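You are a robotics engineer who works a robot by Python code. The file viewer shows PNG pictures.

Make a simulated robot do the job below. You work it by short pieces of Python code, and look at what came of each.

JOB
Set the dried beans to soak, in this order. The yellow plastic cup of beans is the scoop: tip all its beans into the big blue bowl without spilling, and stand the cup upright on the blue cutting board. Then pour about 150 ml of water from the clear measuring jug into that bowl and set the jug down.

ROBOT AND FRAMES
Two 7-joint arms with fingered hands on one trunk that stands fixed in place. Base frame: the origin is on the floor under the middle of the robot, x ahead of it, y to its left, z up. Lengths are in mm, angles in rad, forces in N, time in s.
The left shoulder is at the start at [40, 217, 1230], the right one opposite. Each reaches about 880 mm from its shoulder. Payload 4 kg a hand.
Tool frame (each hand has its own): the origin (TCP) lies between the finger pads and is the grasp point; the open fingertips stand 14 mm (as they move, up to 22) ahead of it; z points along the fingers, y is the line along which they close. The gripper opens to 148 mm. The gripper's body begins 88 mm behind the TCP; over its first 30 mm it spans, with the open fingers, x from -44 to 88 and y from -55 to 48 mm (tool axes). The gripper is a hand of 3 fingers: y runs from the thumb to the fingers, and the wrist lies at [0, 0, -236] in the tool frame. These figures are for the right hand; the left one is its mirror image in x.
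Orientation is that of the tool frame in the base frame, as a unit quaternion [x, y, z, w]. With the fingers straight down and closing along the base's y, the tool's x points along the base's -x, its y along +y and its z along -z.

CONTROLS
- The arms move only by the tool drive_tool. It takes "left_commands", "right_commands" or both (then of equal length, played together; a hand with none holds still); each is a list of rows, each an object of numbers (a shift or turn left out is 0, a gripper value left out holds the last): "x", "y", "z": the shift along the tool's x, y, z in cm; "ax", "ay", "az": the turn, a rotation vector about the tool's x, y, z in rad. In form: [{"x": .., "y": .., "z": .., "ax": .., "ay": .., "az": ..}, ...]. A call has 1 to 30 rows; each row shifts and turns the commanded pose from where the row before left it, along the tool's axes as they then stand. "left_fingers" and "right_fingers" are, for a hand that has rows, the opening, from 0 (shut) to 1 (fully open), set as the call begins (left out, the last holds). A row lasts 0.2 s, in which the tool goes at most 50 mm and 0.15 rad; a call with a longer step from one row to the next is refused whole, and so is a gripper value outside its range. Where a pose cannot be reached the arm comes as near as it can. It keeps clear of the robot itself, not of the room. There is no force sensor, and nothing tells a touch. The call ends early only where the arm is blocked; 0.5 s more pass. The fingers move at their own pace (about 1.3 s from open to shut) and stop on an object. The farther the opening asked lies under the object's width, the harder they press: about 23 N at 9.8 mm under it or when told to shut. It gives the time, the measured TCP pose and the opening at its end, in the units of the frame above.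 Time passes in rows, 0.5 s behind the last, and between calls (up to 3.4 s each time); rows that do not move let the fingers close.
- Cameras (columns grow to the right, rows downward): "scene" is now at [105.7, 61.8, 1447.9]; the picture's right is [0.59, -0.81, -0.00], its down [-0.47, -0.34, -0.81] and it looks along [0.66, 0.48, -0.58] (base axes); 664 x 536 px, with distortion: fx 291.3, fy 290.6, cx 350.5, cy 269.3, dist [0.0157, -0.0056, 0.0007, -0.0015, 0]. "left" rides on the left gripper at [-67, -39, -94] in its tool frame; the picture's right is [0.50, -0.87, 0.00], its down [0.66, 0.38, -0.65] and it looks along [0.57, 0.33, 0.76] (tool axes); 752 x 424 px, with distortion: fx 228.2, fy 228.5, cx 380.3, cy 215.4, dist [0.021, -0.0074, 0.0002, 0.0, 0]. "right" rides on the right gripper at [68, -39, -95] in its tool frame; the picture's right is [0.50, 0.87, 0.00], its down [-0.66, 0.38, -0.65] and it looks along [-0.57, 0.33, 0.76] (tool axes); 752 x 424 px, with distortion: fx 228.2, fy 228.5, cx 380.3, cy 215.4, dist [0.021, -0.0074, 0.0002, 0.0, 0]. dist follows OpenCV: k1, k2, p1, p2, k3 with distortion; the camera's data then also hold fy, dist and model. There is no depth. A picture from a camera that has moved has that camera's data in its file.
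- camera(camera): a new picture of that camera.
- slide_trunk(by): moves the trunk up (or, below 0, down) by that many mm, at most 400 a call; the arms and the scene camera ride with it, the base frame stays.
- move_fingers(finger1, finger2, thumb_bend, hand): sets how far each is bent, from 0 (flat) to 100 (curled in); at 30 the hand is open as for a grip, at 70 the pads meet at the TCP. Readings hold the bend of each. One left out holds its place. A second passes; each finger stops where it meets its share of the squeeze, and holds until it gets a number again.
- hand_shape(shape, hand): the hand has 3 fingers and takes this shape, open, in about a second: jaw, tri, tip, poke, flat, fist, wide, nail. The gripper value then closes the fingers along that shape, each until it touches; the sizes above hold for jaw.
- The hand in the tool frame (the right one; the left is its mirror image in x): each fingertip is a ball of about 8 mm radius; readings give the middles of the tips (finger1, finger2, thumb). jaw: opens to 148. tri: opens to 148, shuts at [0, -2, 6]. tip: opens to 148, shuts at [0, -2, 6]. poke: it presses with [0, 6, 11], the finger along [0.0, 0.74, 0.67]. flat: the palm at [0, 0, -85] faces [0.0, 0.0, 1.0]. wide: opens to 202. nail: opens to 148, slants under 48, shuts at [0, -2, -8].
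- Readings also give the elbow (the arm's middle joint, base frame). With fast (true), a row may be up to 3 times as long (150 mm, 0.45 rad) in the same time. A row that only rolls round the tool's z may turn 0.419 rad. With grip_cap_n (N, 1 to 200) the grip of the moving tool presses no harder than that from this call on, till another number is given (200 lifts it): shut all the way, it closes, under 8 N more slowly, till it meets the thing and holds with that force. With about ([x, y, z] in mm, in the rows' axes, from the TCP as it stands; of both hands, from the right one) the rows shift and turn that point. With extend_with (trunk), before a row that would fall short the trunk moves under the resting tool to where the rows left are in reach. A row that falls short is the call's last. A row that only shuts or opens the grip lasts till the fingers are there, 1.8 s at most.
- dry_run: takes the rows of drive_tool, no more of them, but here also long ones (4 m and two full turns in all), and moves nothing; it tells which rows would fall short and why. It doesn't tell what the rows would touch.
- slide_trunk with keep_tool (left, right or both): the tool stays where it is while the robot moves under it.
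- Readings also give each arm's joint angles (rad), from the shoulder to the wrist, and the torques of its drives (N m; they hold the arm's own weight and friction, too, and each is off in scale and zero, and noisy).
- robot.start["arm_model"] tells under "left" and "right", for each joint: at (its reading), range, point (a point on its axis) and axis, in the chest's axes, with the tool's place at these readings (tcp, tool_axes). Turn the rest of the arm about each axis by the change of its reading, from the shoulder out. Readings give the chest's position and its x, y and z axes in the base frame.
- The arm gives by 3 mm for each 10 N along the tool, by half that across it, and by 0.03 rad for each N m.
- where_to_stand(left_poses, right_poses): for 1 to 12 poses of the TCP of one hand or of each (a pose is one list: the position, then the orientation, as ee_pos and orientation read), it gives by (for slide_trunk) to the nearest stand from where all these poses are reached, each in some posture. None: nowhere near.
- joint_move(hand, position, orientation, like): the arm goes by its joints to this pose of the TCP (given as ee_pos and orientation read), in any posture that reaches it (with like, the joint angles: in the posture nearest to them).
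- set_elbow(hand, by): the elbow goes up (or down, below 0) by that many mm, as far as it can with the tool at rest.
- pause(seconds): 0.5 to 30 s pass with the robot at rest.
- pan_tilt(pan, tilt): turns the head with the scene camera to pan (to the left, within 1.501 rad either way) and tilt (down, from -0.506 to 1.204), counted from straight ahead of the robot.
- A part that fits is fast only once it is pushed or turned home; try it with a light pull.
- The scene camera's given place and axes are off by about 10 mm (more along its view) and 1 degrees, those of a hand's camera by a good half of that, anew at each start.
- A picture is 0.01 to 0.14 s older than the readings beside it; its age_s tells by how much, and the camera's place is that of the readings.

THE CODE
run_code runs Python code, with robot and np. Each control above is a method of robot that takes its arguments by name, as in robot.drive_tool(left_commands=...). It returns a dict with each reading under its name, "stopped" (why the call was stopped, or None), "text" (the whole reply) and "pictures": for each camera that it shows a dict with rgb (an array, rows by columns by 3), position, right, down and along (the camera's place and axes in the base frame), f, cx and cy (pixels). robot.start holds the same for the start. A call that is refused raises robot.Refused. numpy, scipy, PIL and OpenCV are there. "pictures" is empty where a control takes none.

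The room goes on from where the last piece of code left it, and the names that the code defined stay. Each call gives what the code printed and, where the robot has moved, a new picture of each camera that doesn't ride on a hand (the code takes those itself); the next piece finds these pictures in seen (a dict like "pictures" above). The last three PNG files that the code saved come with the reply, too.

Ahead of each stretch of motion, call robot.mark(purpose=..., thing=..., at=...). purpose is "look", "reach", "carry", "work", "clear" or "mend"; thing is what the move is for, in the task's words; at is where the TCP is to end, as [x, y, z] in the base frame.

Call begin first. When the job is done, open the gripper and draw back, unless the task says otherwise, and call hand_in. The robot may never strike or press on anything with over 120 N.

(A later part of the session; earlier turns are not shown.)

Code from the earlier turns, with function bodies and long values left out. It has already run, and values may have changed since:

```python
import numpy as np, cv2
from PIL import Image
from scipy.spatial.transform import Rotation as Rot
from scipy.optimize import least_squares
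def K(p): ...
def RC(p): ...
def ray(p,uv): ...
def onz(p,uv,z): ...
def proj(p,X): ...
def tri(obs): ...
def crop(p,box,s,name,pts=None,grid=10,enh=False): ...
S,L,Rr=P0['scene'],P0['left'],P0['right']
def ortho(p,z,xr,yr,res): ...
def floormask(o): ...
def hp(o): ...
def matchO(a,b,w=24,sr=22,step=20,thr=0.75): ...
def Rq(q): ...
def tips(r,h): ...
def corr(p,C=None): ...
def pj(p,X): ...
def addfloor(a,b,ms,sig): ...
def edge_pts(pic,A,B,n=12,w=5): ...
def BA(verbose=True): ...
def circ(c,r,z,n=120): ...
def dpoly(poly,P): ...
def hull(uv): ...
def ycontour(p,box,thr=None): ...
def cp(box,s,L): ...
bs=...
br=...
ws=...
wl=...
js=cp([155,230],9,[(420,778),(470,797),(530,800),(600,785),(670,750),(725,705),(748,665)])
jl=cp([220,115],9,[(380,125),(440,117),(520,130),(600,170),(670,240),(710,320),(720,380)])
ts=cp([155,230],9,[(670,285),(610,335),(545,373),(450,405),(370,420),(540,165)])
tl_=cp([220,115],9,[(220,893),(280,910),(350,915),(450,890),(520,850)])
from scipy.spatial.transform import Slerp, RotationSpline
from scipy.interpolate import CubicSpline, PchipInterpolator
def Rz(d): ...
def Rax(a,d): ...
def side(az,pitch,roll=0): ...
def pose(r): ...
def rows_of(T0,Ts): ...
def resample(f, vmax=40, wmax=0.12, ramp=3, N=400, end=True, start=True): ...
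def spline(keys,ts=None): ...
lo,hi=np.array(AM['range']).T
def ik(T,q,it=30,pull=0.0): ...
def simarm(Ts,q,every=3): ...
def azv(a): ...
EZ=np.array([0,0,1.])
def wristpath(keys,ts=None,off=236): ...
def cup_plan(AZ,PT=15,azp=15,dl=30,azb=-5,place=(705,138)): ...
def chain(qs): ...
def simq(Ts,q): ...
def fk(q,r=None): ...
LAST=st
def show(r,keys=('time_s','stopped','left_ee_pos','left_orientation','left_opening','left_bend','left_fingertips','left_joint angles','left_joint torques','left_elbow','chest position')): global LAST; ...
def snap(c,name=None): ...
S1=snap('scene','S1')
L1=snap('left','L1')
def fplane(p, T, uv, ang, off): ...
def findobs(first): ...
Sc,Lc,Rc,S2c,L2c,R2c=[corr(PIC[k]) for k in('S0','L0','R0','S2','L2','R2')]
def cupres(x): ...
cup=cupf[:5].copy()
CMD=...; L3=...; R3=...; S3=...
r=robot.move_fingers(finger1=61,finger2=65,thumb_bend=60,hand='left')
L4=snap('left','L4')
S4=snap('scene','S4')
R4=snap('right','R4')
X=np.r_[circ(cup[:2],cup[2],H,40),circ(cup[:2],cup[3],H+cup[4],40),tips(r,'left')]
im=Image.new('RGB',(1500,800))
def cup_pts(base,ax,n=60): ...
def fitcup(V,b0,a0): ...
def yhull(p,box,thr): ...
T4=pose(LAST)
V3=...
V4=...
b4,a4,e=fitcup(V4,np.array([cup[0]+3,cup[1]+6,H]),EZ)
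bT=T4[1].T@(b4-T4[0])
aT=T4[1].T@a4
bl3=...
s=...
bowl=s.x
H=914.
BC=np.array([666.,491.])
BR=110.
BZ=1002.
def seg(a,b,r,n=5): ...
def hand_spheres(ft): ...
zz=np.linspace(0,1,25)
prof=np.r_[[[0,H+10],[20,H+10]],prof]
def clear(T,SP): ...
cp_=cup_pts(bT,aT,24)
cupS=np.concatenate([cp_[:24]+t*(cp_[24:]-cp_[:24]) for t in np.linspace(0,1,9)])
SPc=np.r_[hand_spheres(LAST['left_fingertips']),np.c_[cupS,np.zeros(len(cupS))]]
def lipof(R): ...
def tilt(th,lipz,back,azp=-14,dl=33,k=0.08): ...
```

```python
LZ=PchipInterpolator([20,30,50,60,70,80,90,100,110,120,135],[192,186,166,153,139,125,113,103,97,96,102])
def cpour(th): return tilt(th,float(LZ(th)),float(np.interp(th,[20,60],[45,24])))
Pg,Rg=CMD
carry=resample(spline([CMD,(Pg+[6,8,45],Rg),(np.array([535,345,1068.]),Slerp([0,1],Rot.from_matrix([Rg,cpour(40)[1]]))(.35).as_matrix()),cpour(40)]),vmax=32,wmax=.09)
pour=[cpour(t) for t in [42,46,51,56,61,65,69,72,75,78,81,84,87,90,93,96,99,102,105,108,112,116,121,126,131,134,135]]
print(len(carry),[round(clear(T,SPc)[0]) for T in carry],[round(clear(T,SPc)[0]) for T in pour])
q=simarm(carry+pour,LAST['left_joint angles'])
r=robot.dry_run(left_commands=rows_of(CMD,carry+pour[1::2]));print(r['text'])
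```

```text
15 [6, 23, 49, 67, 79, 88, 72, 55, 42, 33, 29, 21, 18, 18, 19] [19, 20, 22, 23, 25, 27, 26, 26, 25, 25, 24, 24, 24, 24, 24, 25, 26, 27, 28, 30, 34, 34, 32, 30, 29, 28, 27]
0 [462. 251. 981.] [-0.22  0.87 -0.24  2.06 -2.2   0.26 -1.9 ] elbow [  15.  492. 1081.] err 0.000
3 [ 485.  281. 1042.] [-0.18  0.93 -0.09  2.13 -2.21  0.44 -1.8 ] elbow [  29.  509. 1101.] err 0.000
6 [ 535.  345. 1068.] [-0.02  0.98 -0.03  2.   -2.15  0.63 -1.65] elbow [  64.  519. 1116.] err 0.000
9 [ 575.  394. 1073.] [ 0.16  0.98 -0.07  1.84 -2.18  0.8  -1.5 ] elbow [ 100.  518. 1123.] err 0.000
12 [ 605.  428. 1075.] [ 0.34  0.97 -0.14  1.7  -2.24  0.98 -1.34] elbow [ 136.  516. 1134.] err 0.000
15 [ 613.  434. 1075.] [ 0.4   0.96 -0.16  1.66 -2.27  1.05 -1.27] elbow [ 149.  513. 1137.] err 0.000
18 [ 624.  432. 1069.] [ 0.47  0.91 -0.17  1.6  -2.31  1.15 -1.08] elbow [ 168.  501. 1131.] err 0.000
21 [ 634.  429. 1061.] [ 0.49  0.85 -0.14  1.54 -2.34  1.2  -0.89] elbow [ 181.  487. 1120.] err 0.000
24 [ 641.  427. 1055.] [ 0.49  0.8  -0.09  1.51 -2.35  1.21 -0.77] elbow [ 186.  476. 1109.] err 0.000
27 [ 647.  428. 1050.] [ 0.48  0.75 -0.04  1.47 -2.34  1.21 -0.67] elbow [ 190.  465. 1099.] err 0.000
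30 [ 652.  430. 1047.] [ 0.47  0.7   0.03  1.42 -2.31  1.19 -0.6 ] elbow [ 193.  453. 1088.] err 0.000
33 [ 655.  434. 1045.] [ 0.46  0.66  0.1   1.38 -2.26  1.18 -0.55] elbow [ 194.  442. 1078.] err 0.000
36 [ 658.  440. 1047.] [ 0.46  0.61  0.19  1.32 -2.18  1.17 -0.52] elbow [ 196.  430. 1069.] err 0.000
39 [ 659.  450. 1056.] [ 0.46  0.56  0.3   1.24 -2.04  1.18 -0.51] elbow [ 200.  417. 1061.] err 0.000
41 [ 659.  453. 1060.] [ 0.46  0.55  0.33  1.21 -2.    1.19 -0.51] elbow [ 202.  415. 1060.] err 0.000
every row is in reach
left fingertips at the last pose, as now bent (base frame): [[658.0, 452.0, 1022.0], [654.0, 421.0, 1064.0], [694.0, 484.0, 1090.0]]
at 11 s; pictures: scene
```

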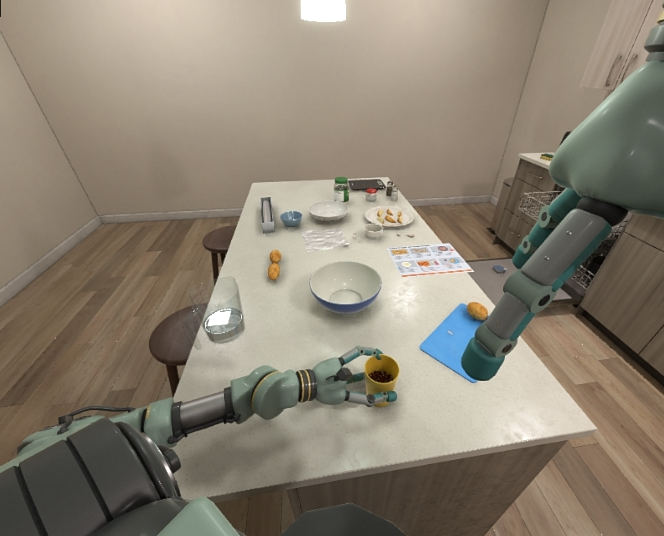

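```python
robot.mark(purpose='carry',thing='yellow plastic cup of beans',at=carry[-1][0].round(0).tolist())
r=robot.drive_tool(left_commands=rows_of(CMD,carry));show(r);CMD=carry[-1];print(CMD[0],Rot.from_matrix(CMD[1]).as_quat())
L5=snap('left','L5');S5=snap('scene','S5');R5=snap('right','R5');T5=pose(r)
X=np.r_[cup_pts(T5[0]+T5[1]@bT,T5[1]@aT),circ(BC,BR,BZ)]
crop(L5,(0,0,752,424),2,'a.png',grid=50,pts=pj(corr(L5),X))
im=Image.new('RGB',(1500,800))
im.paste(crop(S5,(280,230,400,350),6,None,pts=pj(corr(S5),X[::2])),(0,0));im.paste(crop(R5,(390,190,510,310),6,None),(750,0));im.save('b.png')
```

```text
time_s 14.8
stopped None
left_ee_pos [612.5, 435.1, 1074.6]
left_orientation [-0.17, 0.859, -0.229, 0.425]
left_opening 68.8
left_bend [54.0, 57.0, 58.0]
left_fingertips [[-29.3, 24.2, 8.5], [23.7, 21.3, 9.2], [-0.4, -56.0, 12.9]]
left_joint angles [0.384, 0.981, -0.178, 1.674, -2.255, 0.998, -1.285]
left_joint torques [15.9, 11.48, 6.33, 4.21, 0.12, -0.44, -0.05]
left_elbow [146.4, 517.9, 1139.6]
chest position [5.4, 3.5, 1321.3]
[ 611.80110933  434.69758991 1075.11276576] [-0.17099245  0.85963607 -0.22935556  0.42330065]
at 15 s; pictures: scene, a.png, b.png
```

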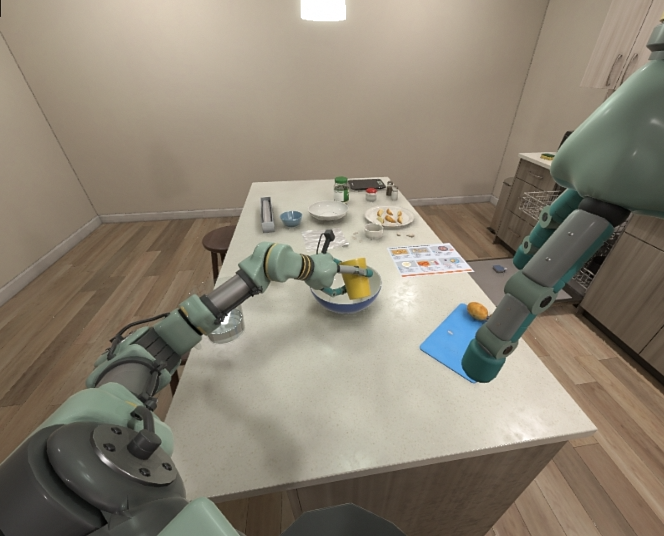

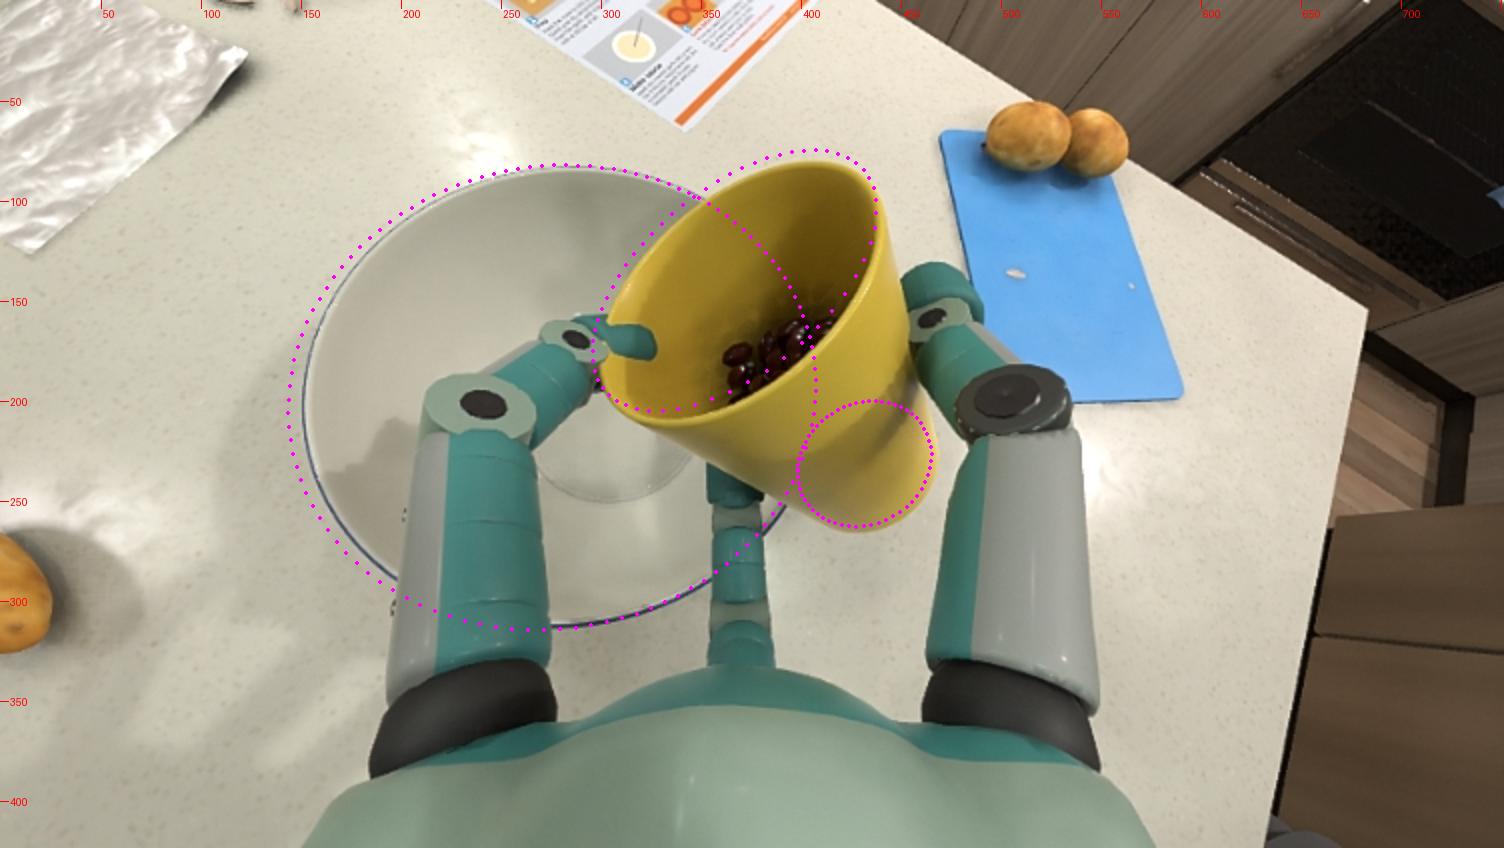

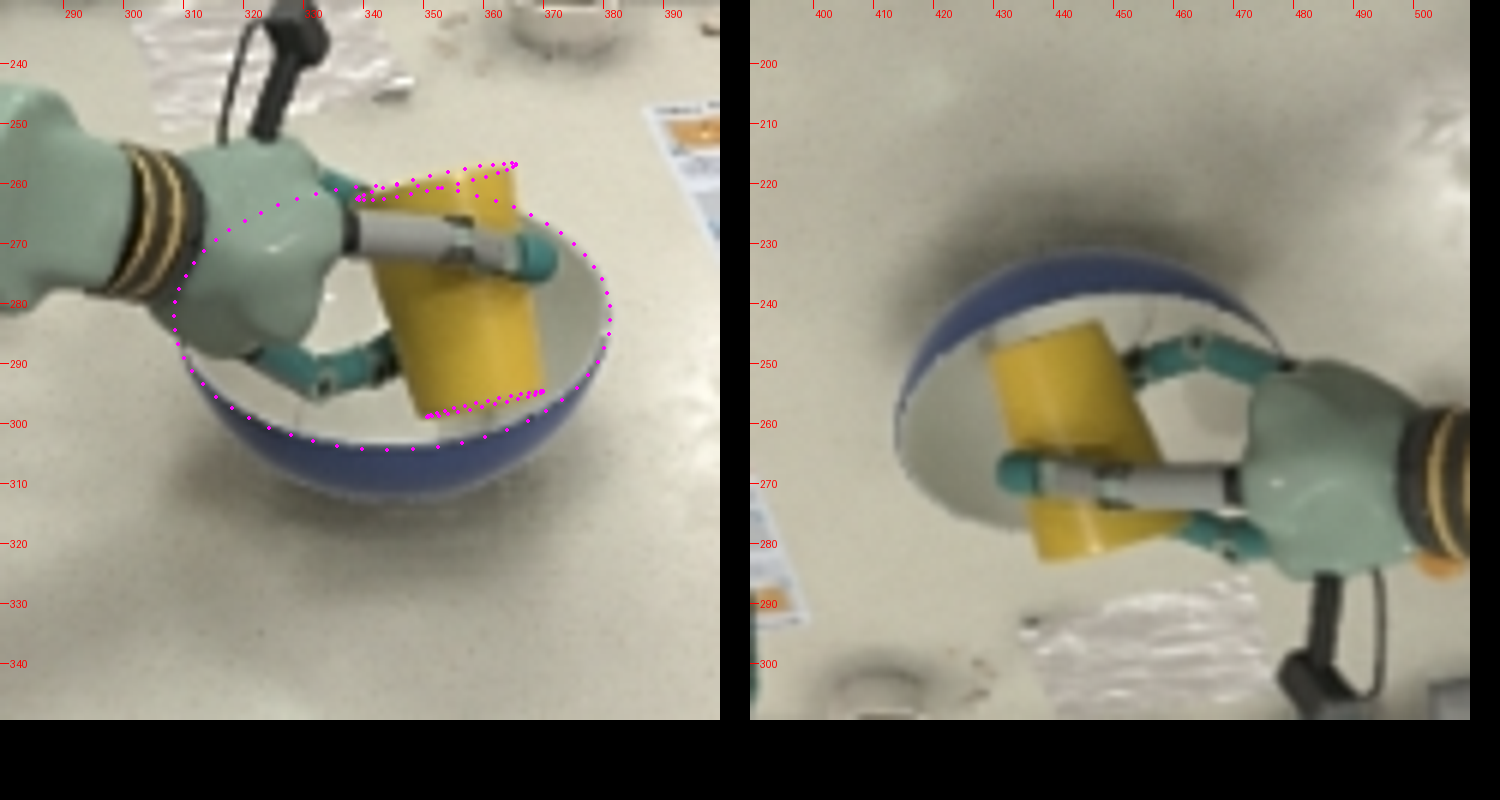

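```python
pour=[cpour(t) for t in [43,48,54,60,65,69,72,75,77.5,80,82.5,85,87.5,90,92.5,95,97.5,100,103,106,109,113,117,122,127,132,135,135,135,135]]
robot.mark(purpose='work',thing='tip the beans into the big blue bowl',at=pour[-1][0].round(0).tolist())
r=robot.drive_tool(left_commands=rows_of(CMD,pour));show(r);CMD=pour[-1];print(CMD[0],Rot.from_matrix(CMD[1]).as_quat())
L6=snap('left','L6');S6=snap('scene','S6');R6=snap('right','R6');T6=pose(r)
crop(L6,(0,0,752,424),2,'a.png',grid=50)
im=Image.new('RGB',(1500,800))
im.paste(crop(S6,(280,230,400,350),6,None),(0,0));im.paste(crop(R6,(390,190,510,310),6,None),(750,0));im.save('b.png')
```

```text
time_s 21.0
stopped None
left_ee_pos [658.3, 453.4, 1061.6]
left_orientation [0.661, -0.396, 0.634, -0.069]
left_opening 68.7
left_bend [54.0, 57.0, 58.0]
left_fingertips [[-29.3, 24.2, 8.5], [23.7, 21.3, 9.2], [-0.4, -56.0, 12.9]]
left_joint angles [0.459, 0.557, 0.314, 1.225, -1.986, 1.168, -0.497]
left_joint torques [18.65, 10.21, 1.0, 7.02, 0.86, 0.14, -0.15]
left_elbow [200.4, 416.0, 1060.5]
chest position [5.0, 3.2, 1319.9]
[ 658.71332074  453.07102843 1059.59144436] [ 0.66107516 -0.39682612  0.63310058 -0.0685005 ]
at 21 s; pictures: scene, a.png, b.png
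```

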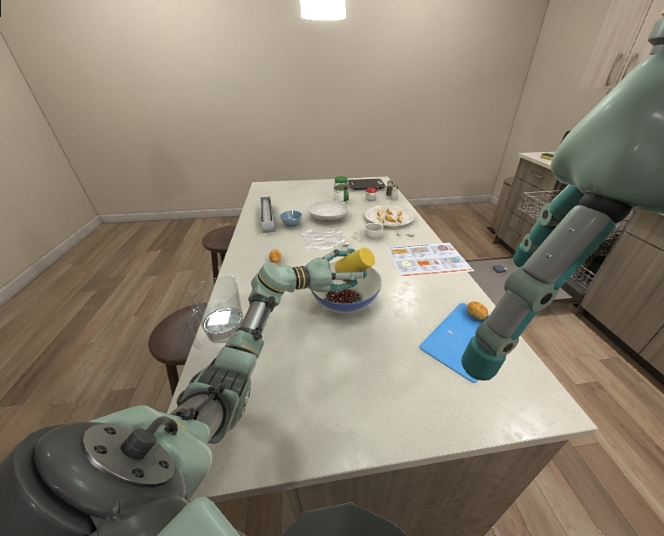

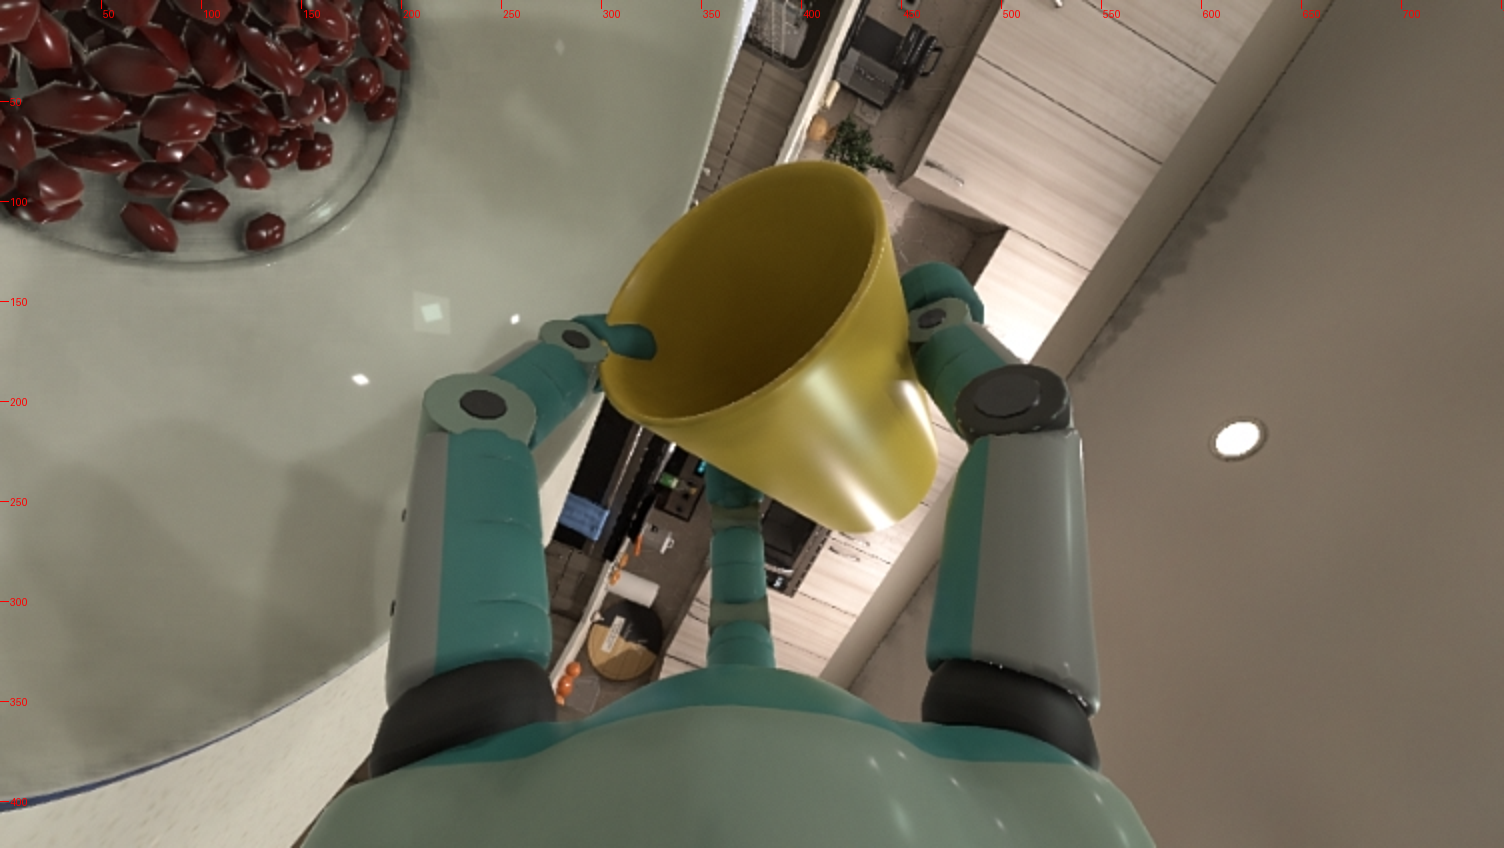

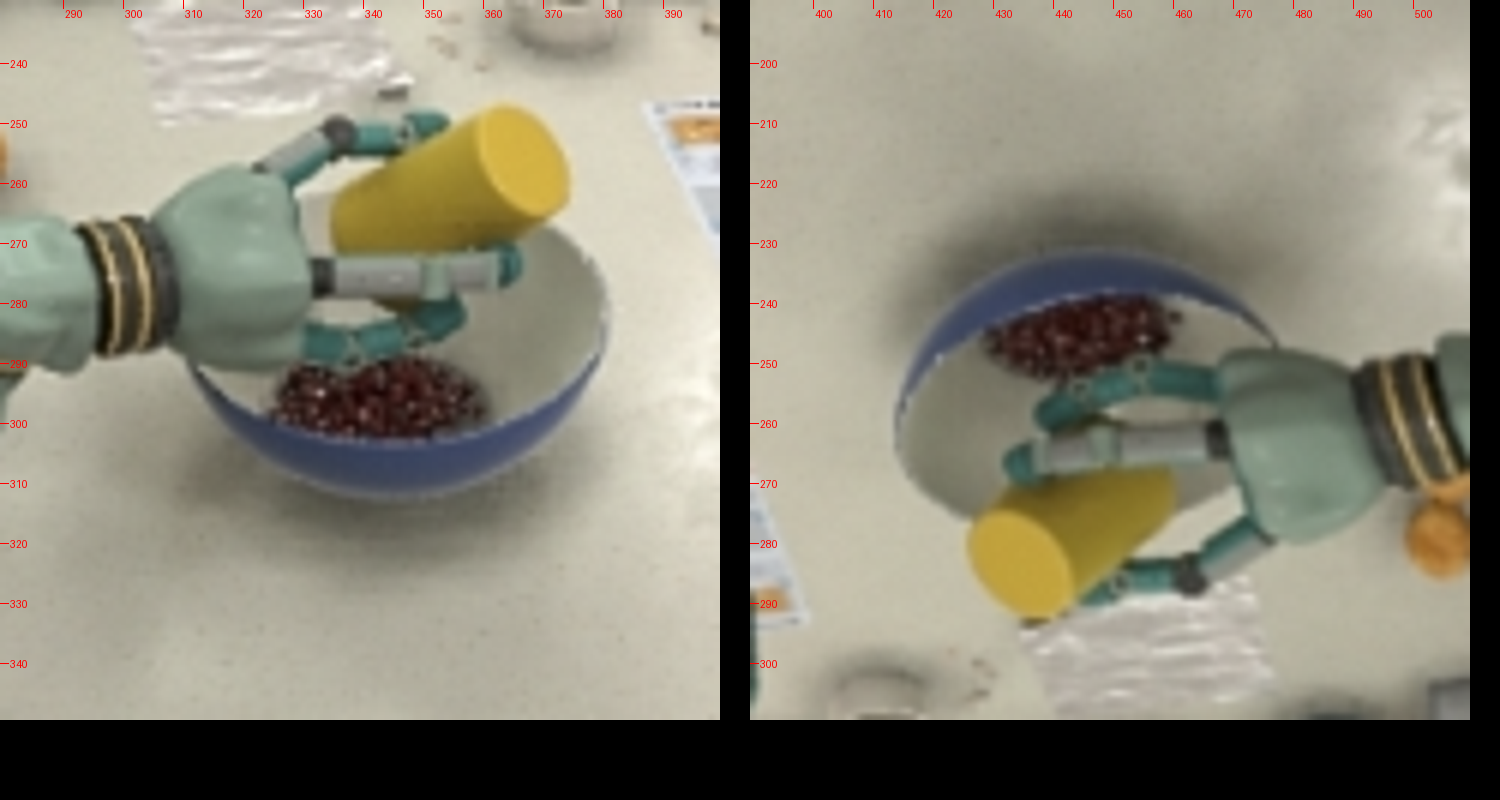

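```python
R6c=corr(R6)
print([onz(R6c,uv,H+5.5).round(0) for uv in [(341,181),(382,206.5),(341.5,248),(303.5,228.5)]])
Rb=side(-29,15);place=np.array([697,133,0]);Pb=place-Rb@bT;Pb[2]=974+5.5-0.7
p90,R90=cpour(85)
Rm=Slerp([0,1],Rot.from_matrix([Rb,cpour(60)[1]]))(.45).as_matrix()
back=resample(spline([CMD,(p90+[2,-12,28],R90),(np.array([680,300,1075.]),Rm),(Pb+[-2,8,45],Rb),(Pb+[0,0,10],Rb)]),vmax=36,wmax=.14)
back+=[(Pb+[0,0,z],Rb) for z in (5,2,0)]
print(len(back),[round(clear(T,SPc)[0]) for T in back],Pb)
q=simarm(back,LAST['left_joint angles'])
r=robot.dry_run(left_commands=rows_of(CMD,back));print(r['text'])
```

```text
[array([614.,  66., 920.]), array([634., 218., 920.]), array([885., 189., 920.]), array([858.,  33., 920.])]
27 [31, 36, 42, 49, 56, 54, 51, 48, 44, 42, 40, 40, 42, 46, 50, 55, 61, 75, 89, 78, 64, 41, 22, 14, 9, 6, 4] [703.4917225  151.05970004 978.8       ]
0 [ 658.  453. 1060.] [ 0.45  0.57  0.3   1.24 -2.    1.17 -0.49] elbow [ 199.  422. 1061.] err 0.000
3 [ 651.  444. 1070.] [ 0.48  0.68  0.15  1.35 -2.13  1.22 -0.51] elbow [ 196.  451. 1085.] err 0.000
6 [ 648.  426. 1078.] [ 0.52  0.78 -0.04  1.48 -2.29  1.25 -0.57] elbow [ 196.  473. 1109.] err 0.000
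9 [ 651.  396. 1079.] [ 0.52  0.8  -0.17  1.62 -2.46  1.18 -0.68] elbow [ 195.  477. 1113.] err 0.000
12 [ 662.  362. 1078.] [ 0.53  0.8  -0.28  1.66 -2.48  1.03 -0.92] elbow [ 198.  473. 1110.] err 0.000
15 [ 676.  316. 1076.] [ 0.56  0.77 -0.4   1.66 -2.47  0.86 -1.2 ] elbow [ 208.  464. 1107.] err 0.000
18 [ 690.  239. 1064.] [ 0.6   0.68 -0.55  1.64 -2.52  0.67 -1.44] elbow [ 227.  436. 1093.] err 0.000
21 [ 702.  156. 1016.] [ 0.62  0.54 -0.69  1.49 -2.55  0.44 -1.61] elbow [ 247.  388. 1070.] err 0.000
24 [703. 151. 984.] [ 0.6   0.51 -0.73  1.4  -2.5   0.34 -1.63] elbow [ 246.  378. 1063.] err 0.000
26 [703. 151. 979.] [ 0.6   0.51 -0.74  1.38 -2.49  0.32 -1.64] elbow [ 246.  377. 1062.] err 0.000
every row is in reach
left fingertips at the last pose, as now bent (base frame): [[728.0, 165.0, 1006.0], [716.0, 169.0, 955.0], [687.0, 97.0, 976.0]]
at 21 s; pictures: scene
```

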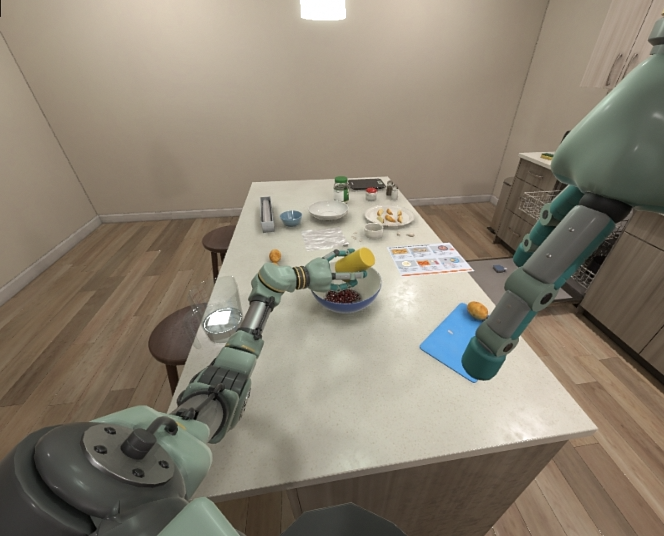

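```python
robot.mark(purpose='carry',thing='yellow plastic cup to the blue cutting board',at=Pb.round(0).tolist())
r=robot.drive_tool(left_commands=rows_of(CMD,back));show(r);CMD=back[-1];print(CMD[0],Rot.from_matrix(CMD[1]).as_quat())
L7=snap('left','L7');S7=snap('scene','S7');R7=snap('right','R7');T7=pose(r)
X=np.r_[cup_pts(T7[0]+T7[1]@bT,T7[1]@aT)];print(T7[0]+T7[1]@bT,T7[1]@aT)
crop(L7,(0,0,752,424),2,'a.png',grid=50,pts=pj(corr(L7),X))
im=Image.new('RGB',(1500,800))
im.paste(crop(S7,(390,275,510,395),6,None),(0,0));im.paste(crop(R7,(290,150,410,270),6,None),(750,0));im.save('b.png')
```

```text
time_s 26.8
stopped None
left_ee_pos [703.9, 151.9, 980.2]
left_orientation [0.2, 0.767, -0.154, 0.59]
left_opening 68.7
left_bend [54.0, 57.0, 58.0]
left_fingertips [[-29.3, 24.2, 8.5], [23.7, 21.3, 9.2], [-0.4, -56.0, 12.9]]
left_joint angles [0.614, 0.517, -0.754, 1.375, -2.461, 0.304, -1.648]
left_joint torques [20.44, 3.86, 3.92, 5.55, -0.01, -0.41, -0.04]
left_elbow [246.9, 379.6, 1067.7]
chest position [4.6, 1.0, 1318.9]
[703.4917225  151.05970004 978.8       ] [ 0.19863981  0.76808316 -0.15242169  0.58937094]
[697.45588238 133.78225854 919.45390334] [ 0.00450133 -0.00232003  0.99998718]
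at 27 s; pictures: scene, a.png, b.png
```

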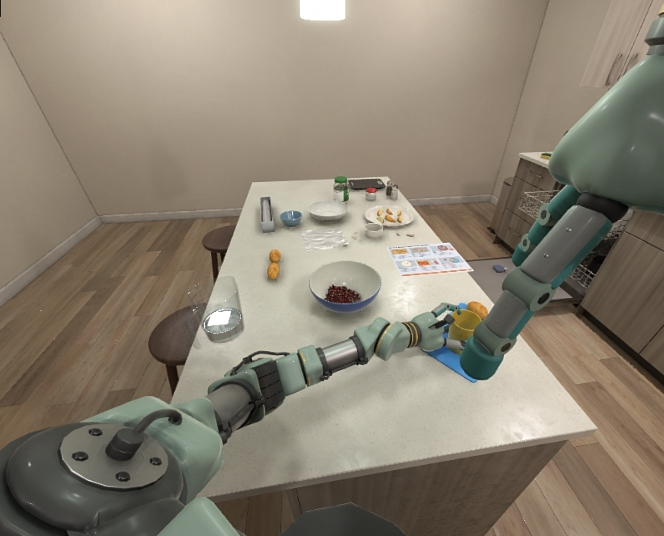

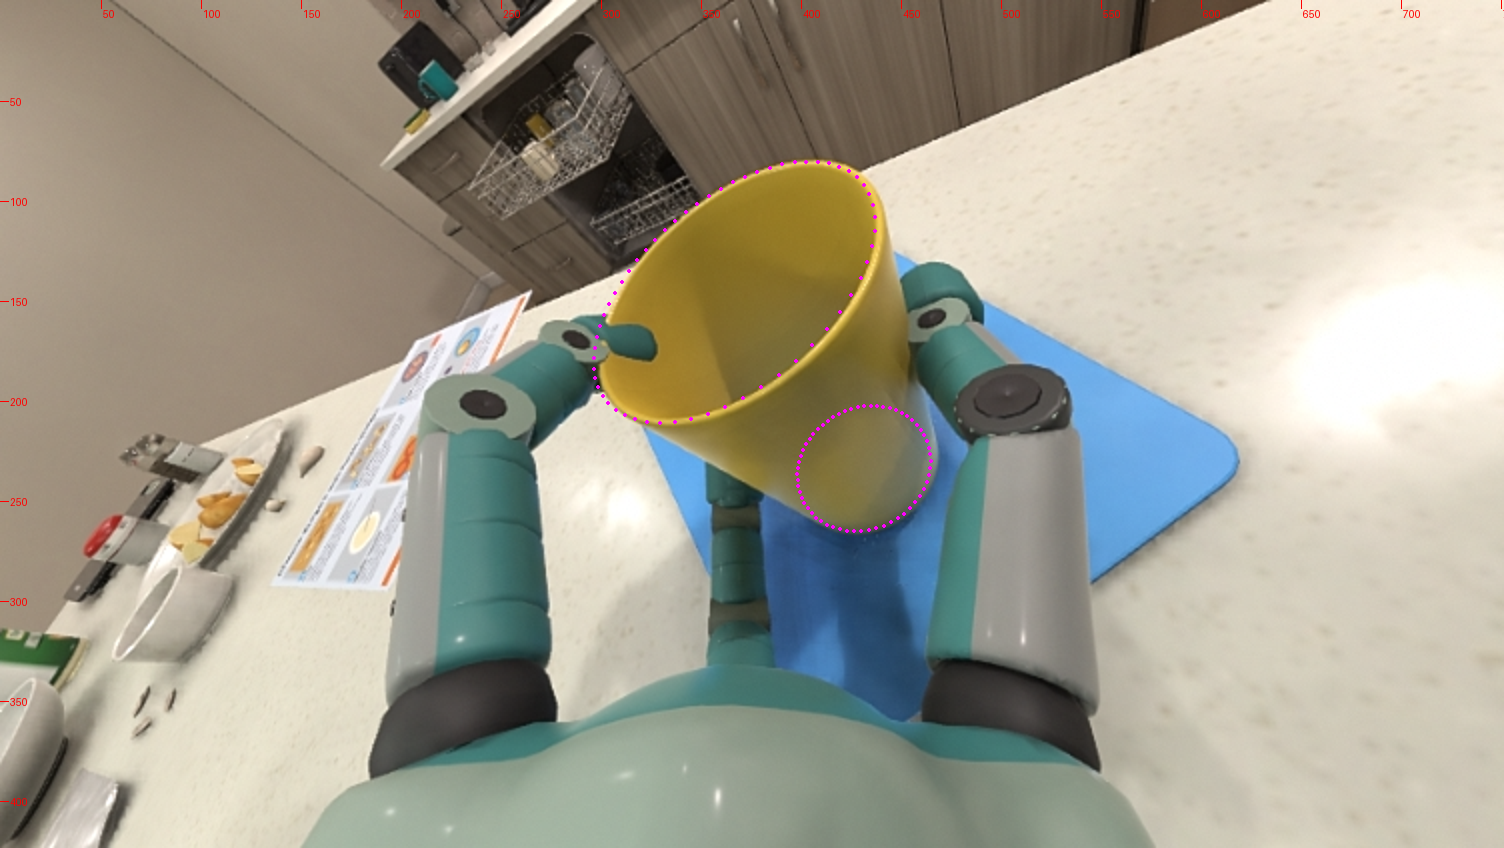

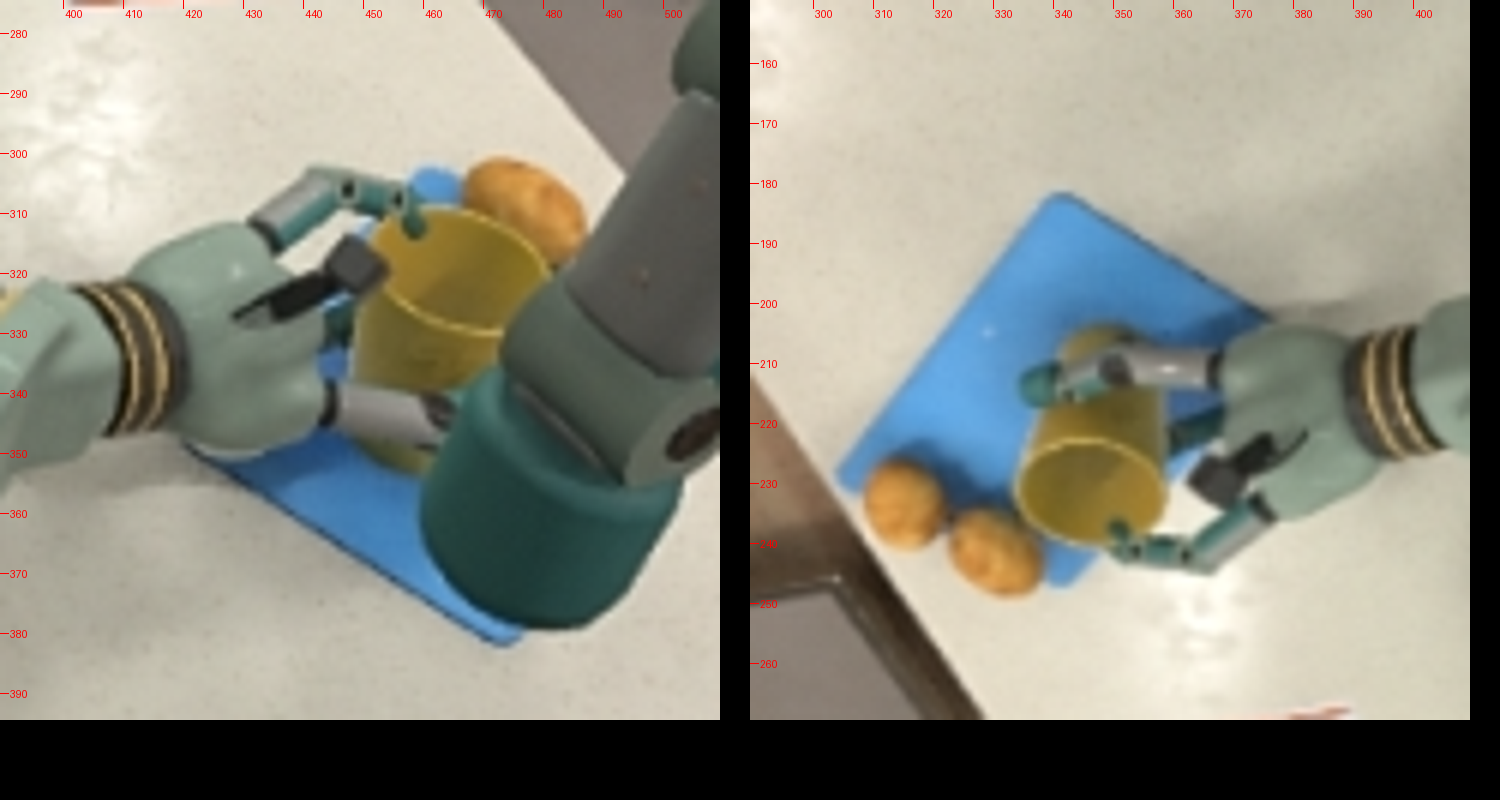

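```python
robot.mark(purpose='clear',thing='yellow plastic cup on the blue cutting board',at=(CMD[0]-90*azv(-29)+[0,0,60]).round(0).tolist())
r=robot.move_fingers(finger1=38,finger2=50,thumb_bend=30,hand='left');show(r)
L8=snap('left','L8');S8=snap('scene','S8');R8=snap('right','R8');T8=pose(r)
X=np.r_[cup_pts(T7[0]+T7[1]@bT,T7[1]@aT)]
crop(L8,(0,0,752,424),2,'a.png',grid=50,pts=pj(corr(L8),X))
Sc,Lc=corr(S),corr(L)
s=least_squares(lambda x:np.r_[dpoly(pj(Sc,circ(x[:2],x[2],H+x[3])),ws),dpoly(pj(Lc,circ(x[:2],x[2],H+x[3])),wl)],[366,690,50,45]);wat=s.x;print('water',wat.round(1),np.std(s.fun))
s=least_squares(lambda x:np.r_[dpoly(pj(Sc,circ(x[:2],x[2],H)),js),dpoly(pj(Lc,circ(x[:2],x[2],H)),jl)],[366,690,50]);print('jugbase',s.x.round(1),np.std(s.fun))
s=least_squares(lambda x:np.r_[dpoly(pj(Sc,circ(wat[:2],x[0],H+x[1])),ts),dpoly(pj(Lc,circ(wat[:2],x[0],H+x[1])),tl_)],[55,150],loss='soft_l1',f_scale=.4);print('jugtop',s.x.round(1),s.fun.round(1));jt=s.x
he=tri([(Sc,(186.5,320.5)),(Lc,(310,185.5))]);print('handle end',he,np.degrees(np.arctan2(*(he[0][:2]-wat[:2])[::-1])))
sp=tri([(Sc,(224.5,248.5)),(corr(S1),(232.5,275.7)),(corr(L1),(198,161.5))]);print('spout',sp,np.degrees(np.arctan2(*(sp[0][:2]-wat[:2])[::-1])),np.linalg.norm(sp[0][:2]-wat[:2]))
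```

```text
time_s 28.1
stopped None
left_ee_pos [703.7, 151.9, 980.1]
left_orientation [0.2, 0.767, -0.154, 0.59]
left_opening 118.3
left_bend [38.0, 50.0, 30.0]
left_fingertips [[-58.4, 34.5, 6.3], [39.2, 21.8, 6.4], [0.3, -86.1, 5.2]]
left_joint angles [0.614, 0.517, -0.754, 1.375, -2.461, 0.304, -1.648]
left_joint torques [20.96, 4.42, 4.17, 5.71, -0.08, -0.29, -0.03]
left_elbow [246.9, 379.6, 1067.7]
chest position [4.5, 1.0, 1318.9]
water [364.2 683.4  50.   46.2] 0.3840906827026267
jugbase [365.8 685.1  46.7] 0.7523459487551846
jugtop [ 57.5 146.4] [ 1.1 -0.1 -0.  -0.   0.3  1.4 -0.   0.3  0.2 -1.  -0.9]
handle end (array([275.57519919, 657.83877506, 952.23418648]), [0.3, 0.3]) -163.8869004753061
spout (array([ 434.19898405,  702.9431872 , 1057.63260925]), [1.3, 1.4, 2.2]) 15.567981667309976 72.6326963777044
at 28 s; pictures: scene, a.png
```

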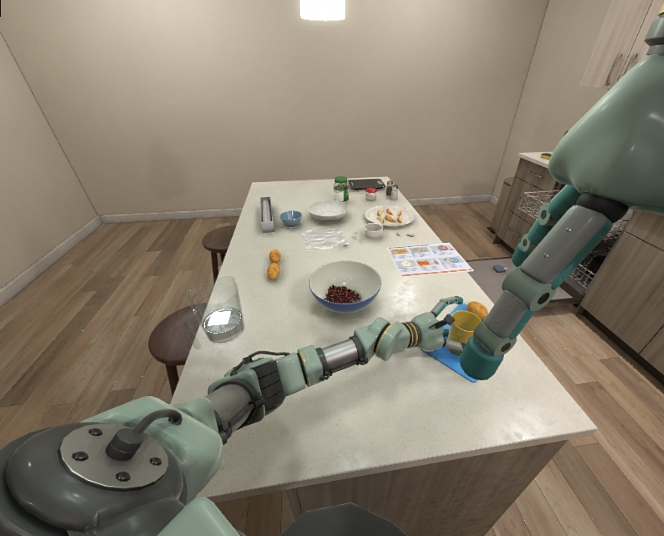

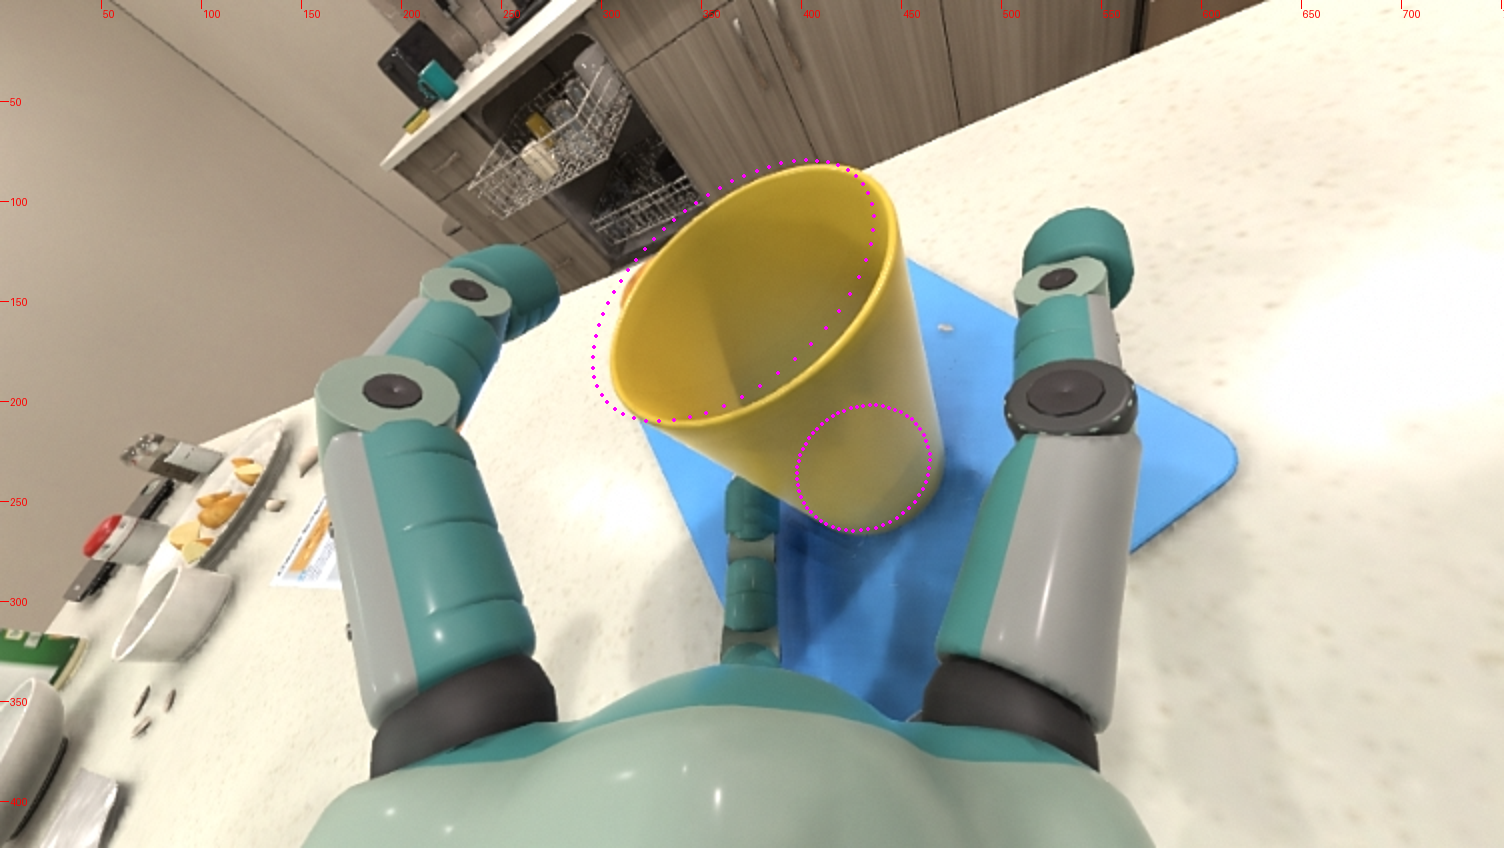

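```python
JC=np.array([364.5,684.,H]);JH=147.;JAZ=15.8;JS=71.;DEP=32.
Rdown=np.diag([-1.,1,-1])
def jug_rel(alpha):
    # tool pose in the jug frame (x to the spout); spout at angle alpha in the tool's xy
    return np.array([0,0,JH-DEP]),Rz(alpha-180)@Rdown
def jug_T(rel,base,RJ): return base+RJ@rel[0],RJ@rel[1]
def jugR(psi,th): return Rz(psi)@Rax([0,1,0],th)
def by_lip(rel,lip,psi,th):
    RJ=jugR(psi,th);return jug_T(rel,np.array(lip,float)-RJ@np.array([JS,0,JH]),RJ)
print(jug_rel(65)[1].T@[1,0,0])
Pb,Rb=CMD
ret=[CMD,(Pb-45*azv(-29)+7*Rb[:,1]+[0,0,14],Rb),(Pb-95*azv(-29)+25*Rb[:,1]+[0,0,70],side(-27,22))]
retp=resample(spline(ret),vmax=30,N=40,end=False)
for alpha in (65,115,185,235,305,355):
  rel=jug_rel(alpha);Tg=jug_T(rel,JC,Rz(JAZ));Tp=(Tg[0]+[0,0,85],Tg[1])
  app=retp+resample(spline([ret[-1],(np.array([480,450,1170.]),Slerp([0,1],Rot.from_matrix([ret[-1][1],Tg[1]]))(.55).as_matrix()),Tp]),N=60)+resample(spline([Tp,Tg]),N=20)
  qs,e=simq(app,LAST['left_joint angles']);print('alpha',alpha,'app err %.3f'%e,qs[-1].round(2),'margin %.2f'%np.minimum(qs-lo,hi-qs).min(),chain(qs)[-1].round(0))
  if e>.02:continue
  for psi in (155,175,-120,-140):
    lip=np.r_[BC,BZ+55]-10*azv(psi)
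    Te=by_lip(rel,lip,psi,72);Tm=by_lip(rel,lip+[0,0,75],psi,48)
    T1_=jug_T(rel,JC+[60,-40,125],jugR(JAZ+.3*(psi-JAZ),0));T2_=jug_T(rel,JC+[215,-100,135],jugR(JAZ+.7*(psi-JAZ),15))
    pp=resample(spline([Tg,(Tg[0]+[0,0,40],Tg[1]),T1_,T2_,Tm,Te]),N=80)
    q2,e=simq(pp,qs[-1]);print('    psi',psi,'err %.3f'%e,q2[-1].round(2),'margin %.2f'%np.minimum(q2-lo,hi-q2).min(),'q6min %.2f'%np.abs(q2[:,5]).min(),chain(q2)[-1].round(0))
```

```text
[0.42261826 0.90630779 0.        ]
alpha 65 app err 1.311 [ 2.2   1.4  -2.54  1.13 -1.73  1.52 -2.97] margin 0.03 [ 120.  572. 1347.]
alpha 115 app err 0.358 [ 2.2   1.42 -2.54  1.19 -1.8   1.52 -2.97] margin 0.03 [ 112.  574. 1342.]
alpha 185 app err 0.000 [ 0.61  1.43 -0.59  1.2  -2.29  1.88 -2.1 ] margin 0.20 [ 101.  574. 1278.]
    psi 155 err 0.376 [ 0.81  0.54  0.29  0.97 -2.35  1.38  0.24] margin 0.03 q6min 1.38 [ 283.  412. 1128.]
    psi 175 err 0.036 [ 0.66  0.54  0.18  1.27 -2.55  1.03  0.88] margin 0.03 q6min 1.03 [ 255.  407. 1093.]
    psi -120 err 0.782 [ 1.76  0.56 -2.54  1.18 -2.83  1.44 -2.83] margin 0.03 q6min 1.12 [ 358.  395. 1355.]
    psi -140 err 0.873 [ 1.85  0.67 -2.54  1.38 -2.83  1.16 -2.64] margin 0.03 q6min 0.77 [ 332.  429. 1378.]
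alpha 235 app err 0.000 [ 0.44  1.36 -0.3   1.2  -2.46  2.01 -1.3 ] margin 0.07 [ 102.  571. 1257.]
    psi 155 err 0.428 [ 0.81  0.54  0.29  0.97 -2.35  1.38  1.11] margin 0.03 q6min 1.38 [ 283.  412. 1128.]
    psi 175 err 0.041 [ 0.66  0.54  0.17  1.27 -2.55  1.02  1.76] margin 0.03 q6min 1.02 [ 255.  409. 1094.]
    psi -120 err 0.018 [ 1.76  0.56 -2.54  1.18 -2.83  1.44 -1.96] margin 0.03 q6min 1.43 [ 358.  395. 1355.]
    psi -140 err 0.277 [ 1.85  0.67 -2.54  1.38 -2.83  1.16 -1.77] margin 0.03 q6min 0.98 [ 332.  429. 1378.]
alpha 305 app err 0.471 [ 1.92  1.46 -2.17  1.2  -1.92  1.61  0.12] margin 0.03 [ 107.  576. 1326.]
alpha 355 app err 3.737 [-1.03  2.41 -0.73  1.2   0.18  0.98  0.25] margin 0.03 [ 274.  473. 1434.]
at 28 s; pictures: none, as the robot has not moved
```

```python
def ik(T,q,it=60):
    q=np.array(q,float)
    for _ in range(it):
        p,R,Pj,Ax=fk(q);e=np.r_[(T[0]-p)/300,Rot.from_matrix(T[1]@R.T).as_rotvec()]
        if np.linalg.norm(e)<1e-4:break
        J=np.r_[np.cross(Ax,p-Pj).T/300,Ax.T];w=np.ones(7)
        for k in range(3):
            Jw=J*w;dq=w*(Jw.T@np.linalg.solve(Jw@Jw.T+1e-3*np.eye(6),e))
            bad=((q+dq>hi-.1)&(dq>0))|((q+dq<lo+.1)&(dq<0))
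            if not bad.any():break
            w[bad]=0
        q=q+dq*min(1,.3/np.abs(dq).max())
    return q,np.linalg.norm(e)
def coarse(Ts,n): return [Ts[int(round(i))] for i in np.linspace(0,len(Ts)-1,n+1)[1:]]
for alpha in (185,235):
  rel=jug_rel(alpha);Tg=jug_T(rel,JC,Rz(JAZ));Tp=(Tg[0]+[0,0,85],Tg[1])
  app=retp+resample(spline([ret[-1],(np.array([480,450,1170.]),Slerp([0,1],Rot.from_matrix([ret[-1][1],Tg[1]]))(.55).as_matrix()),Tp]),N=60)+resample(spline([Tp,Tg]),N=20)
  qs,e=simq(app,LAST['left_joint angles']);print('alpha',alpha,'app err %.3f'%e,qs[-1].round(2),'margin %.2f'%np.minimum(qs-lo,hi-qs).min(),chain(qs)[-1].round(0))
  for psi in (155,170,185):
    lip=np.r_[BC,BZ+55]-10*azv(psi)
    Te=by_lip(rel,lip,psi,72);Tm=by_lip(rel,lip+[0,0,75],psi,48)
    T1_=jug_T(rel,JC+[60,-60,125],jugR(JAZ+.3*(psi-JAZ),0));T2_=jug_T(rel,JC+[230,-160,135],jugR(JAZ+.75*(psi-JAZ),18))
    pp=resample(spline([Tg,(Tg[0]+[0,0,40],Tg[1]),T1_,T2_,Tm,Te]),N=80)
    q2,e=simq(pp,qs[-1]);print('    psi',psi,'err %.3f'%e,q2[-1].round(2),'margin %.2f'%np.minimum(q2-lo,hi-q2).min(),'q6min %.2f'%np.abs(q2[:,5]).min(),'q4min %.2f'%q2[:,3].min(),chain(q2)[-1].round(0))
    r=robot.dry_run(left_commands=rows_of(CMD,coarse(app,12)+coarse(pp,18)));print('      ',r['text'].split('\n')[0])
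```

```text
alpha 185 app err 0.000 [ 0.61  1.43 -0.59  1.2  -2.29  1.88 -2.1 ] margin 0.20 [ 101.  574. 1278.]
    psi 155 err 0.000 [ 0.8   0.58  0.22  0.97 -2.26  1.32  0.27] margin 0.10 q6min 1.32 q4min 0.36 [ 278.  420. 1130.]
       every row is in reach
    psi 170 err 0.000 [ 0.69  0.54  0.2   1.21 -2.45  1.09  0.72] margin 0.10 q6min 1.09 q4min 0.76 [ 260.  410. 1100.]
       every row is in reach
    psi 185 err 0.000 [ 0.64  0.69 -0.13  1.35 -2.74  0.81  1.51] margin 0.10 q6min 0.81 q4min 0.93 [ 233.  445. 1109.]
       every row is in reach
alpha 235 app err 0.023 [ 0.6   1.42 -0.57  1.2  -2.3   1.89 -1.23] margin 0.11 [ 101.  574. 1276.]
    psi 155 err 0.000 [ 0.8   0.58  0.2   0.97 -2.25  1.31  1.15] margin 0.10 q6min 1.31 q4min 0.32 [ 277.  422. 1131.]
       every row is in reach
    psi 170 err 0.000 [ 0.69  0.55  0.2   1.21 -2.45  1.08  1.6 ] margin 0.10 q6min 1.08 q4min 0.72 [ 259.  410. 1100.]
       every row is in reach
    psi 185 err 0.000 [ 0.65  0.73 -0.19  1.35 -2.73  0.78  2.45] margin 0.10 q6min 0.78 q4min 0.88 [ 230.  453. 1116.]
       every row is in reach
at 28 s; pictures: scene
```

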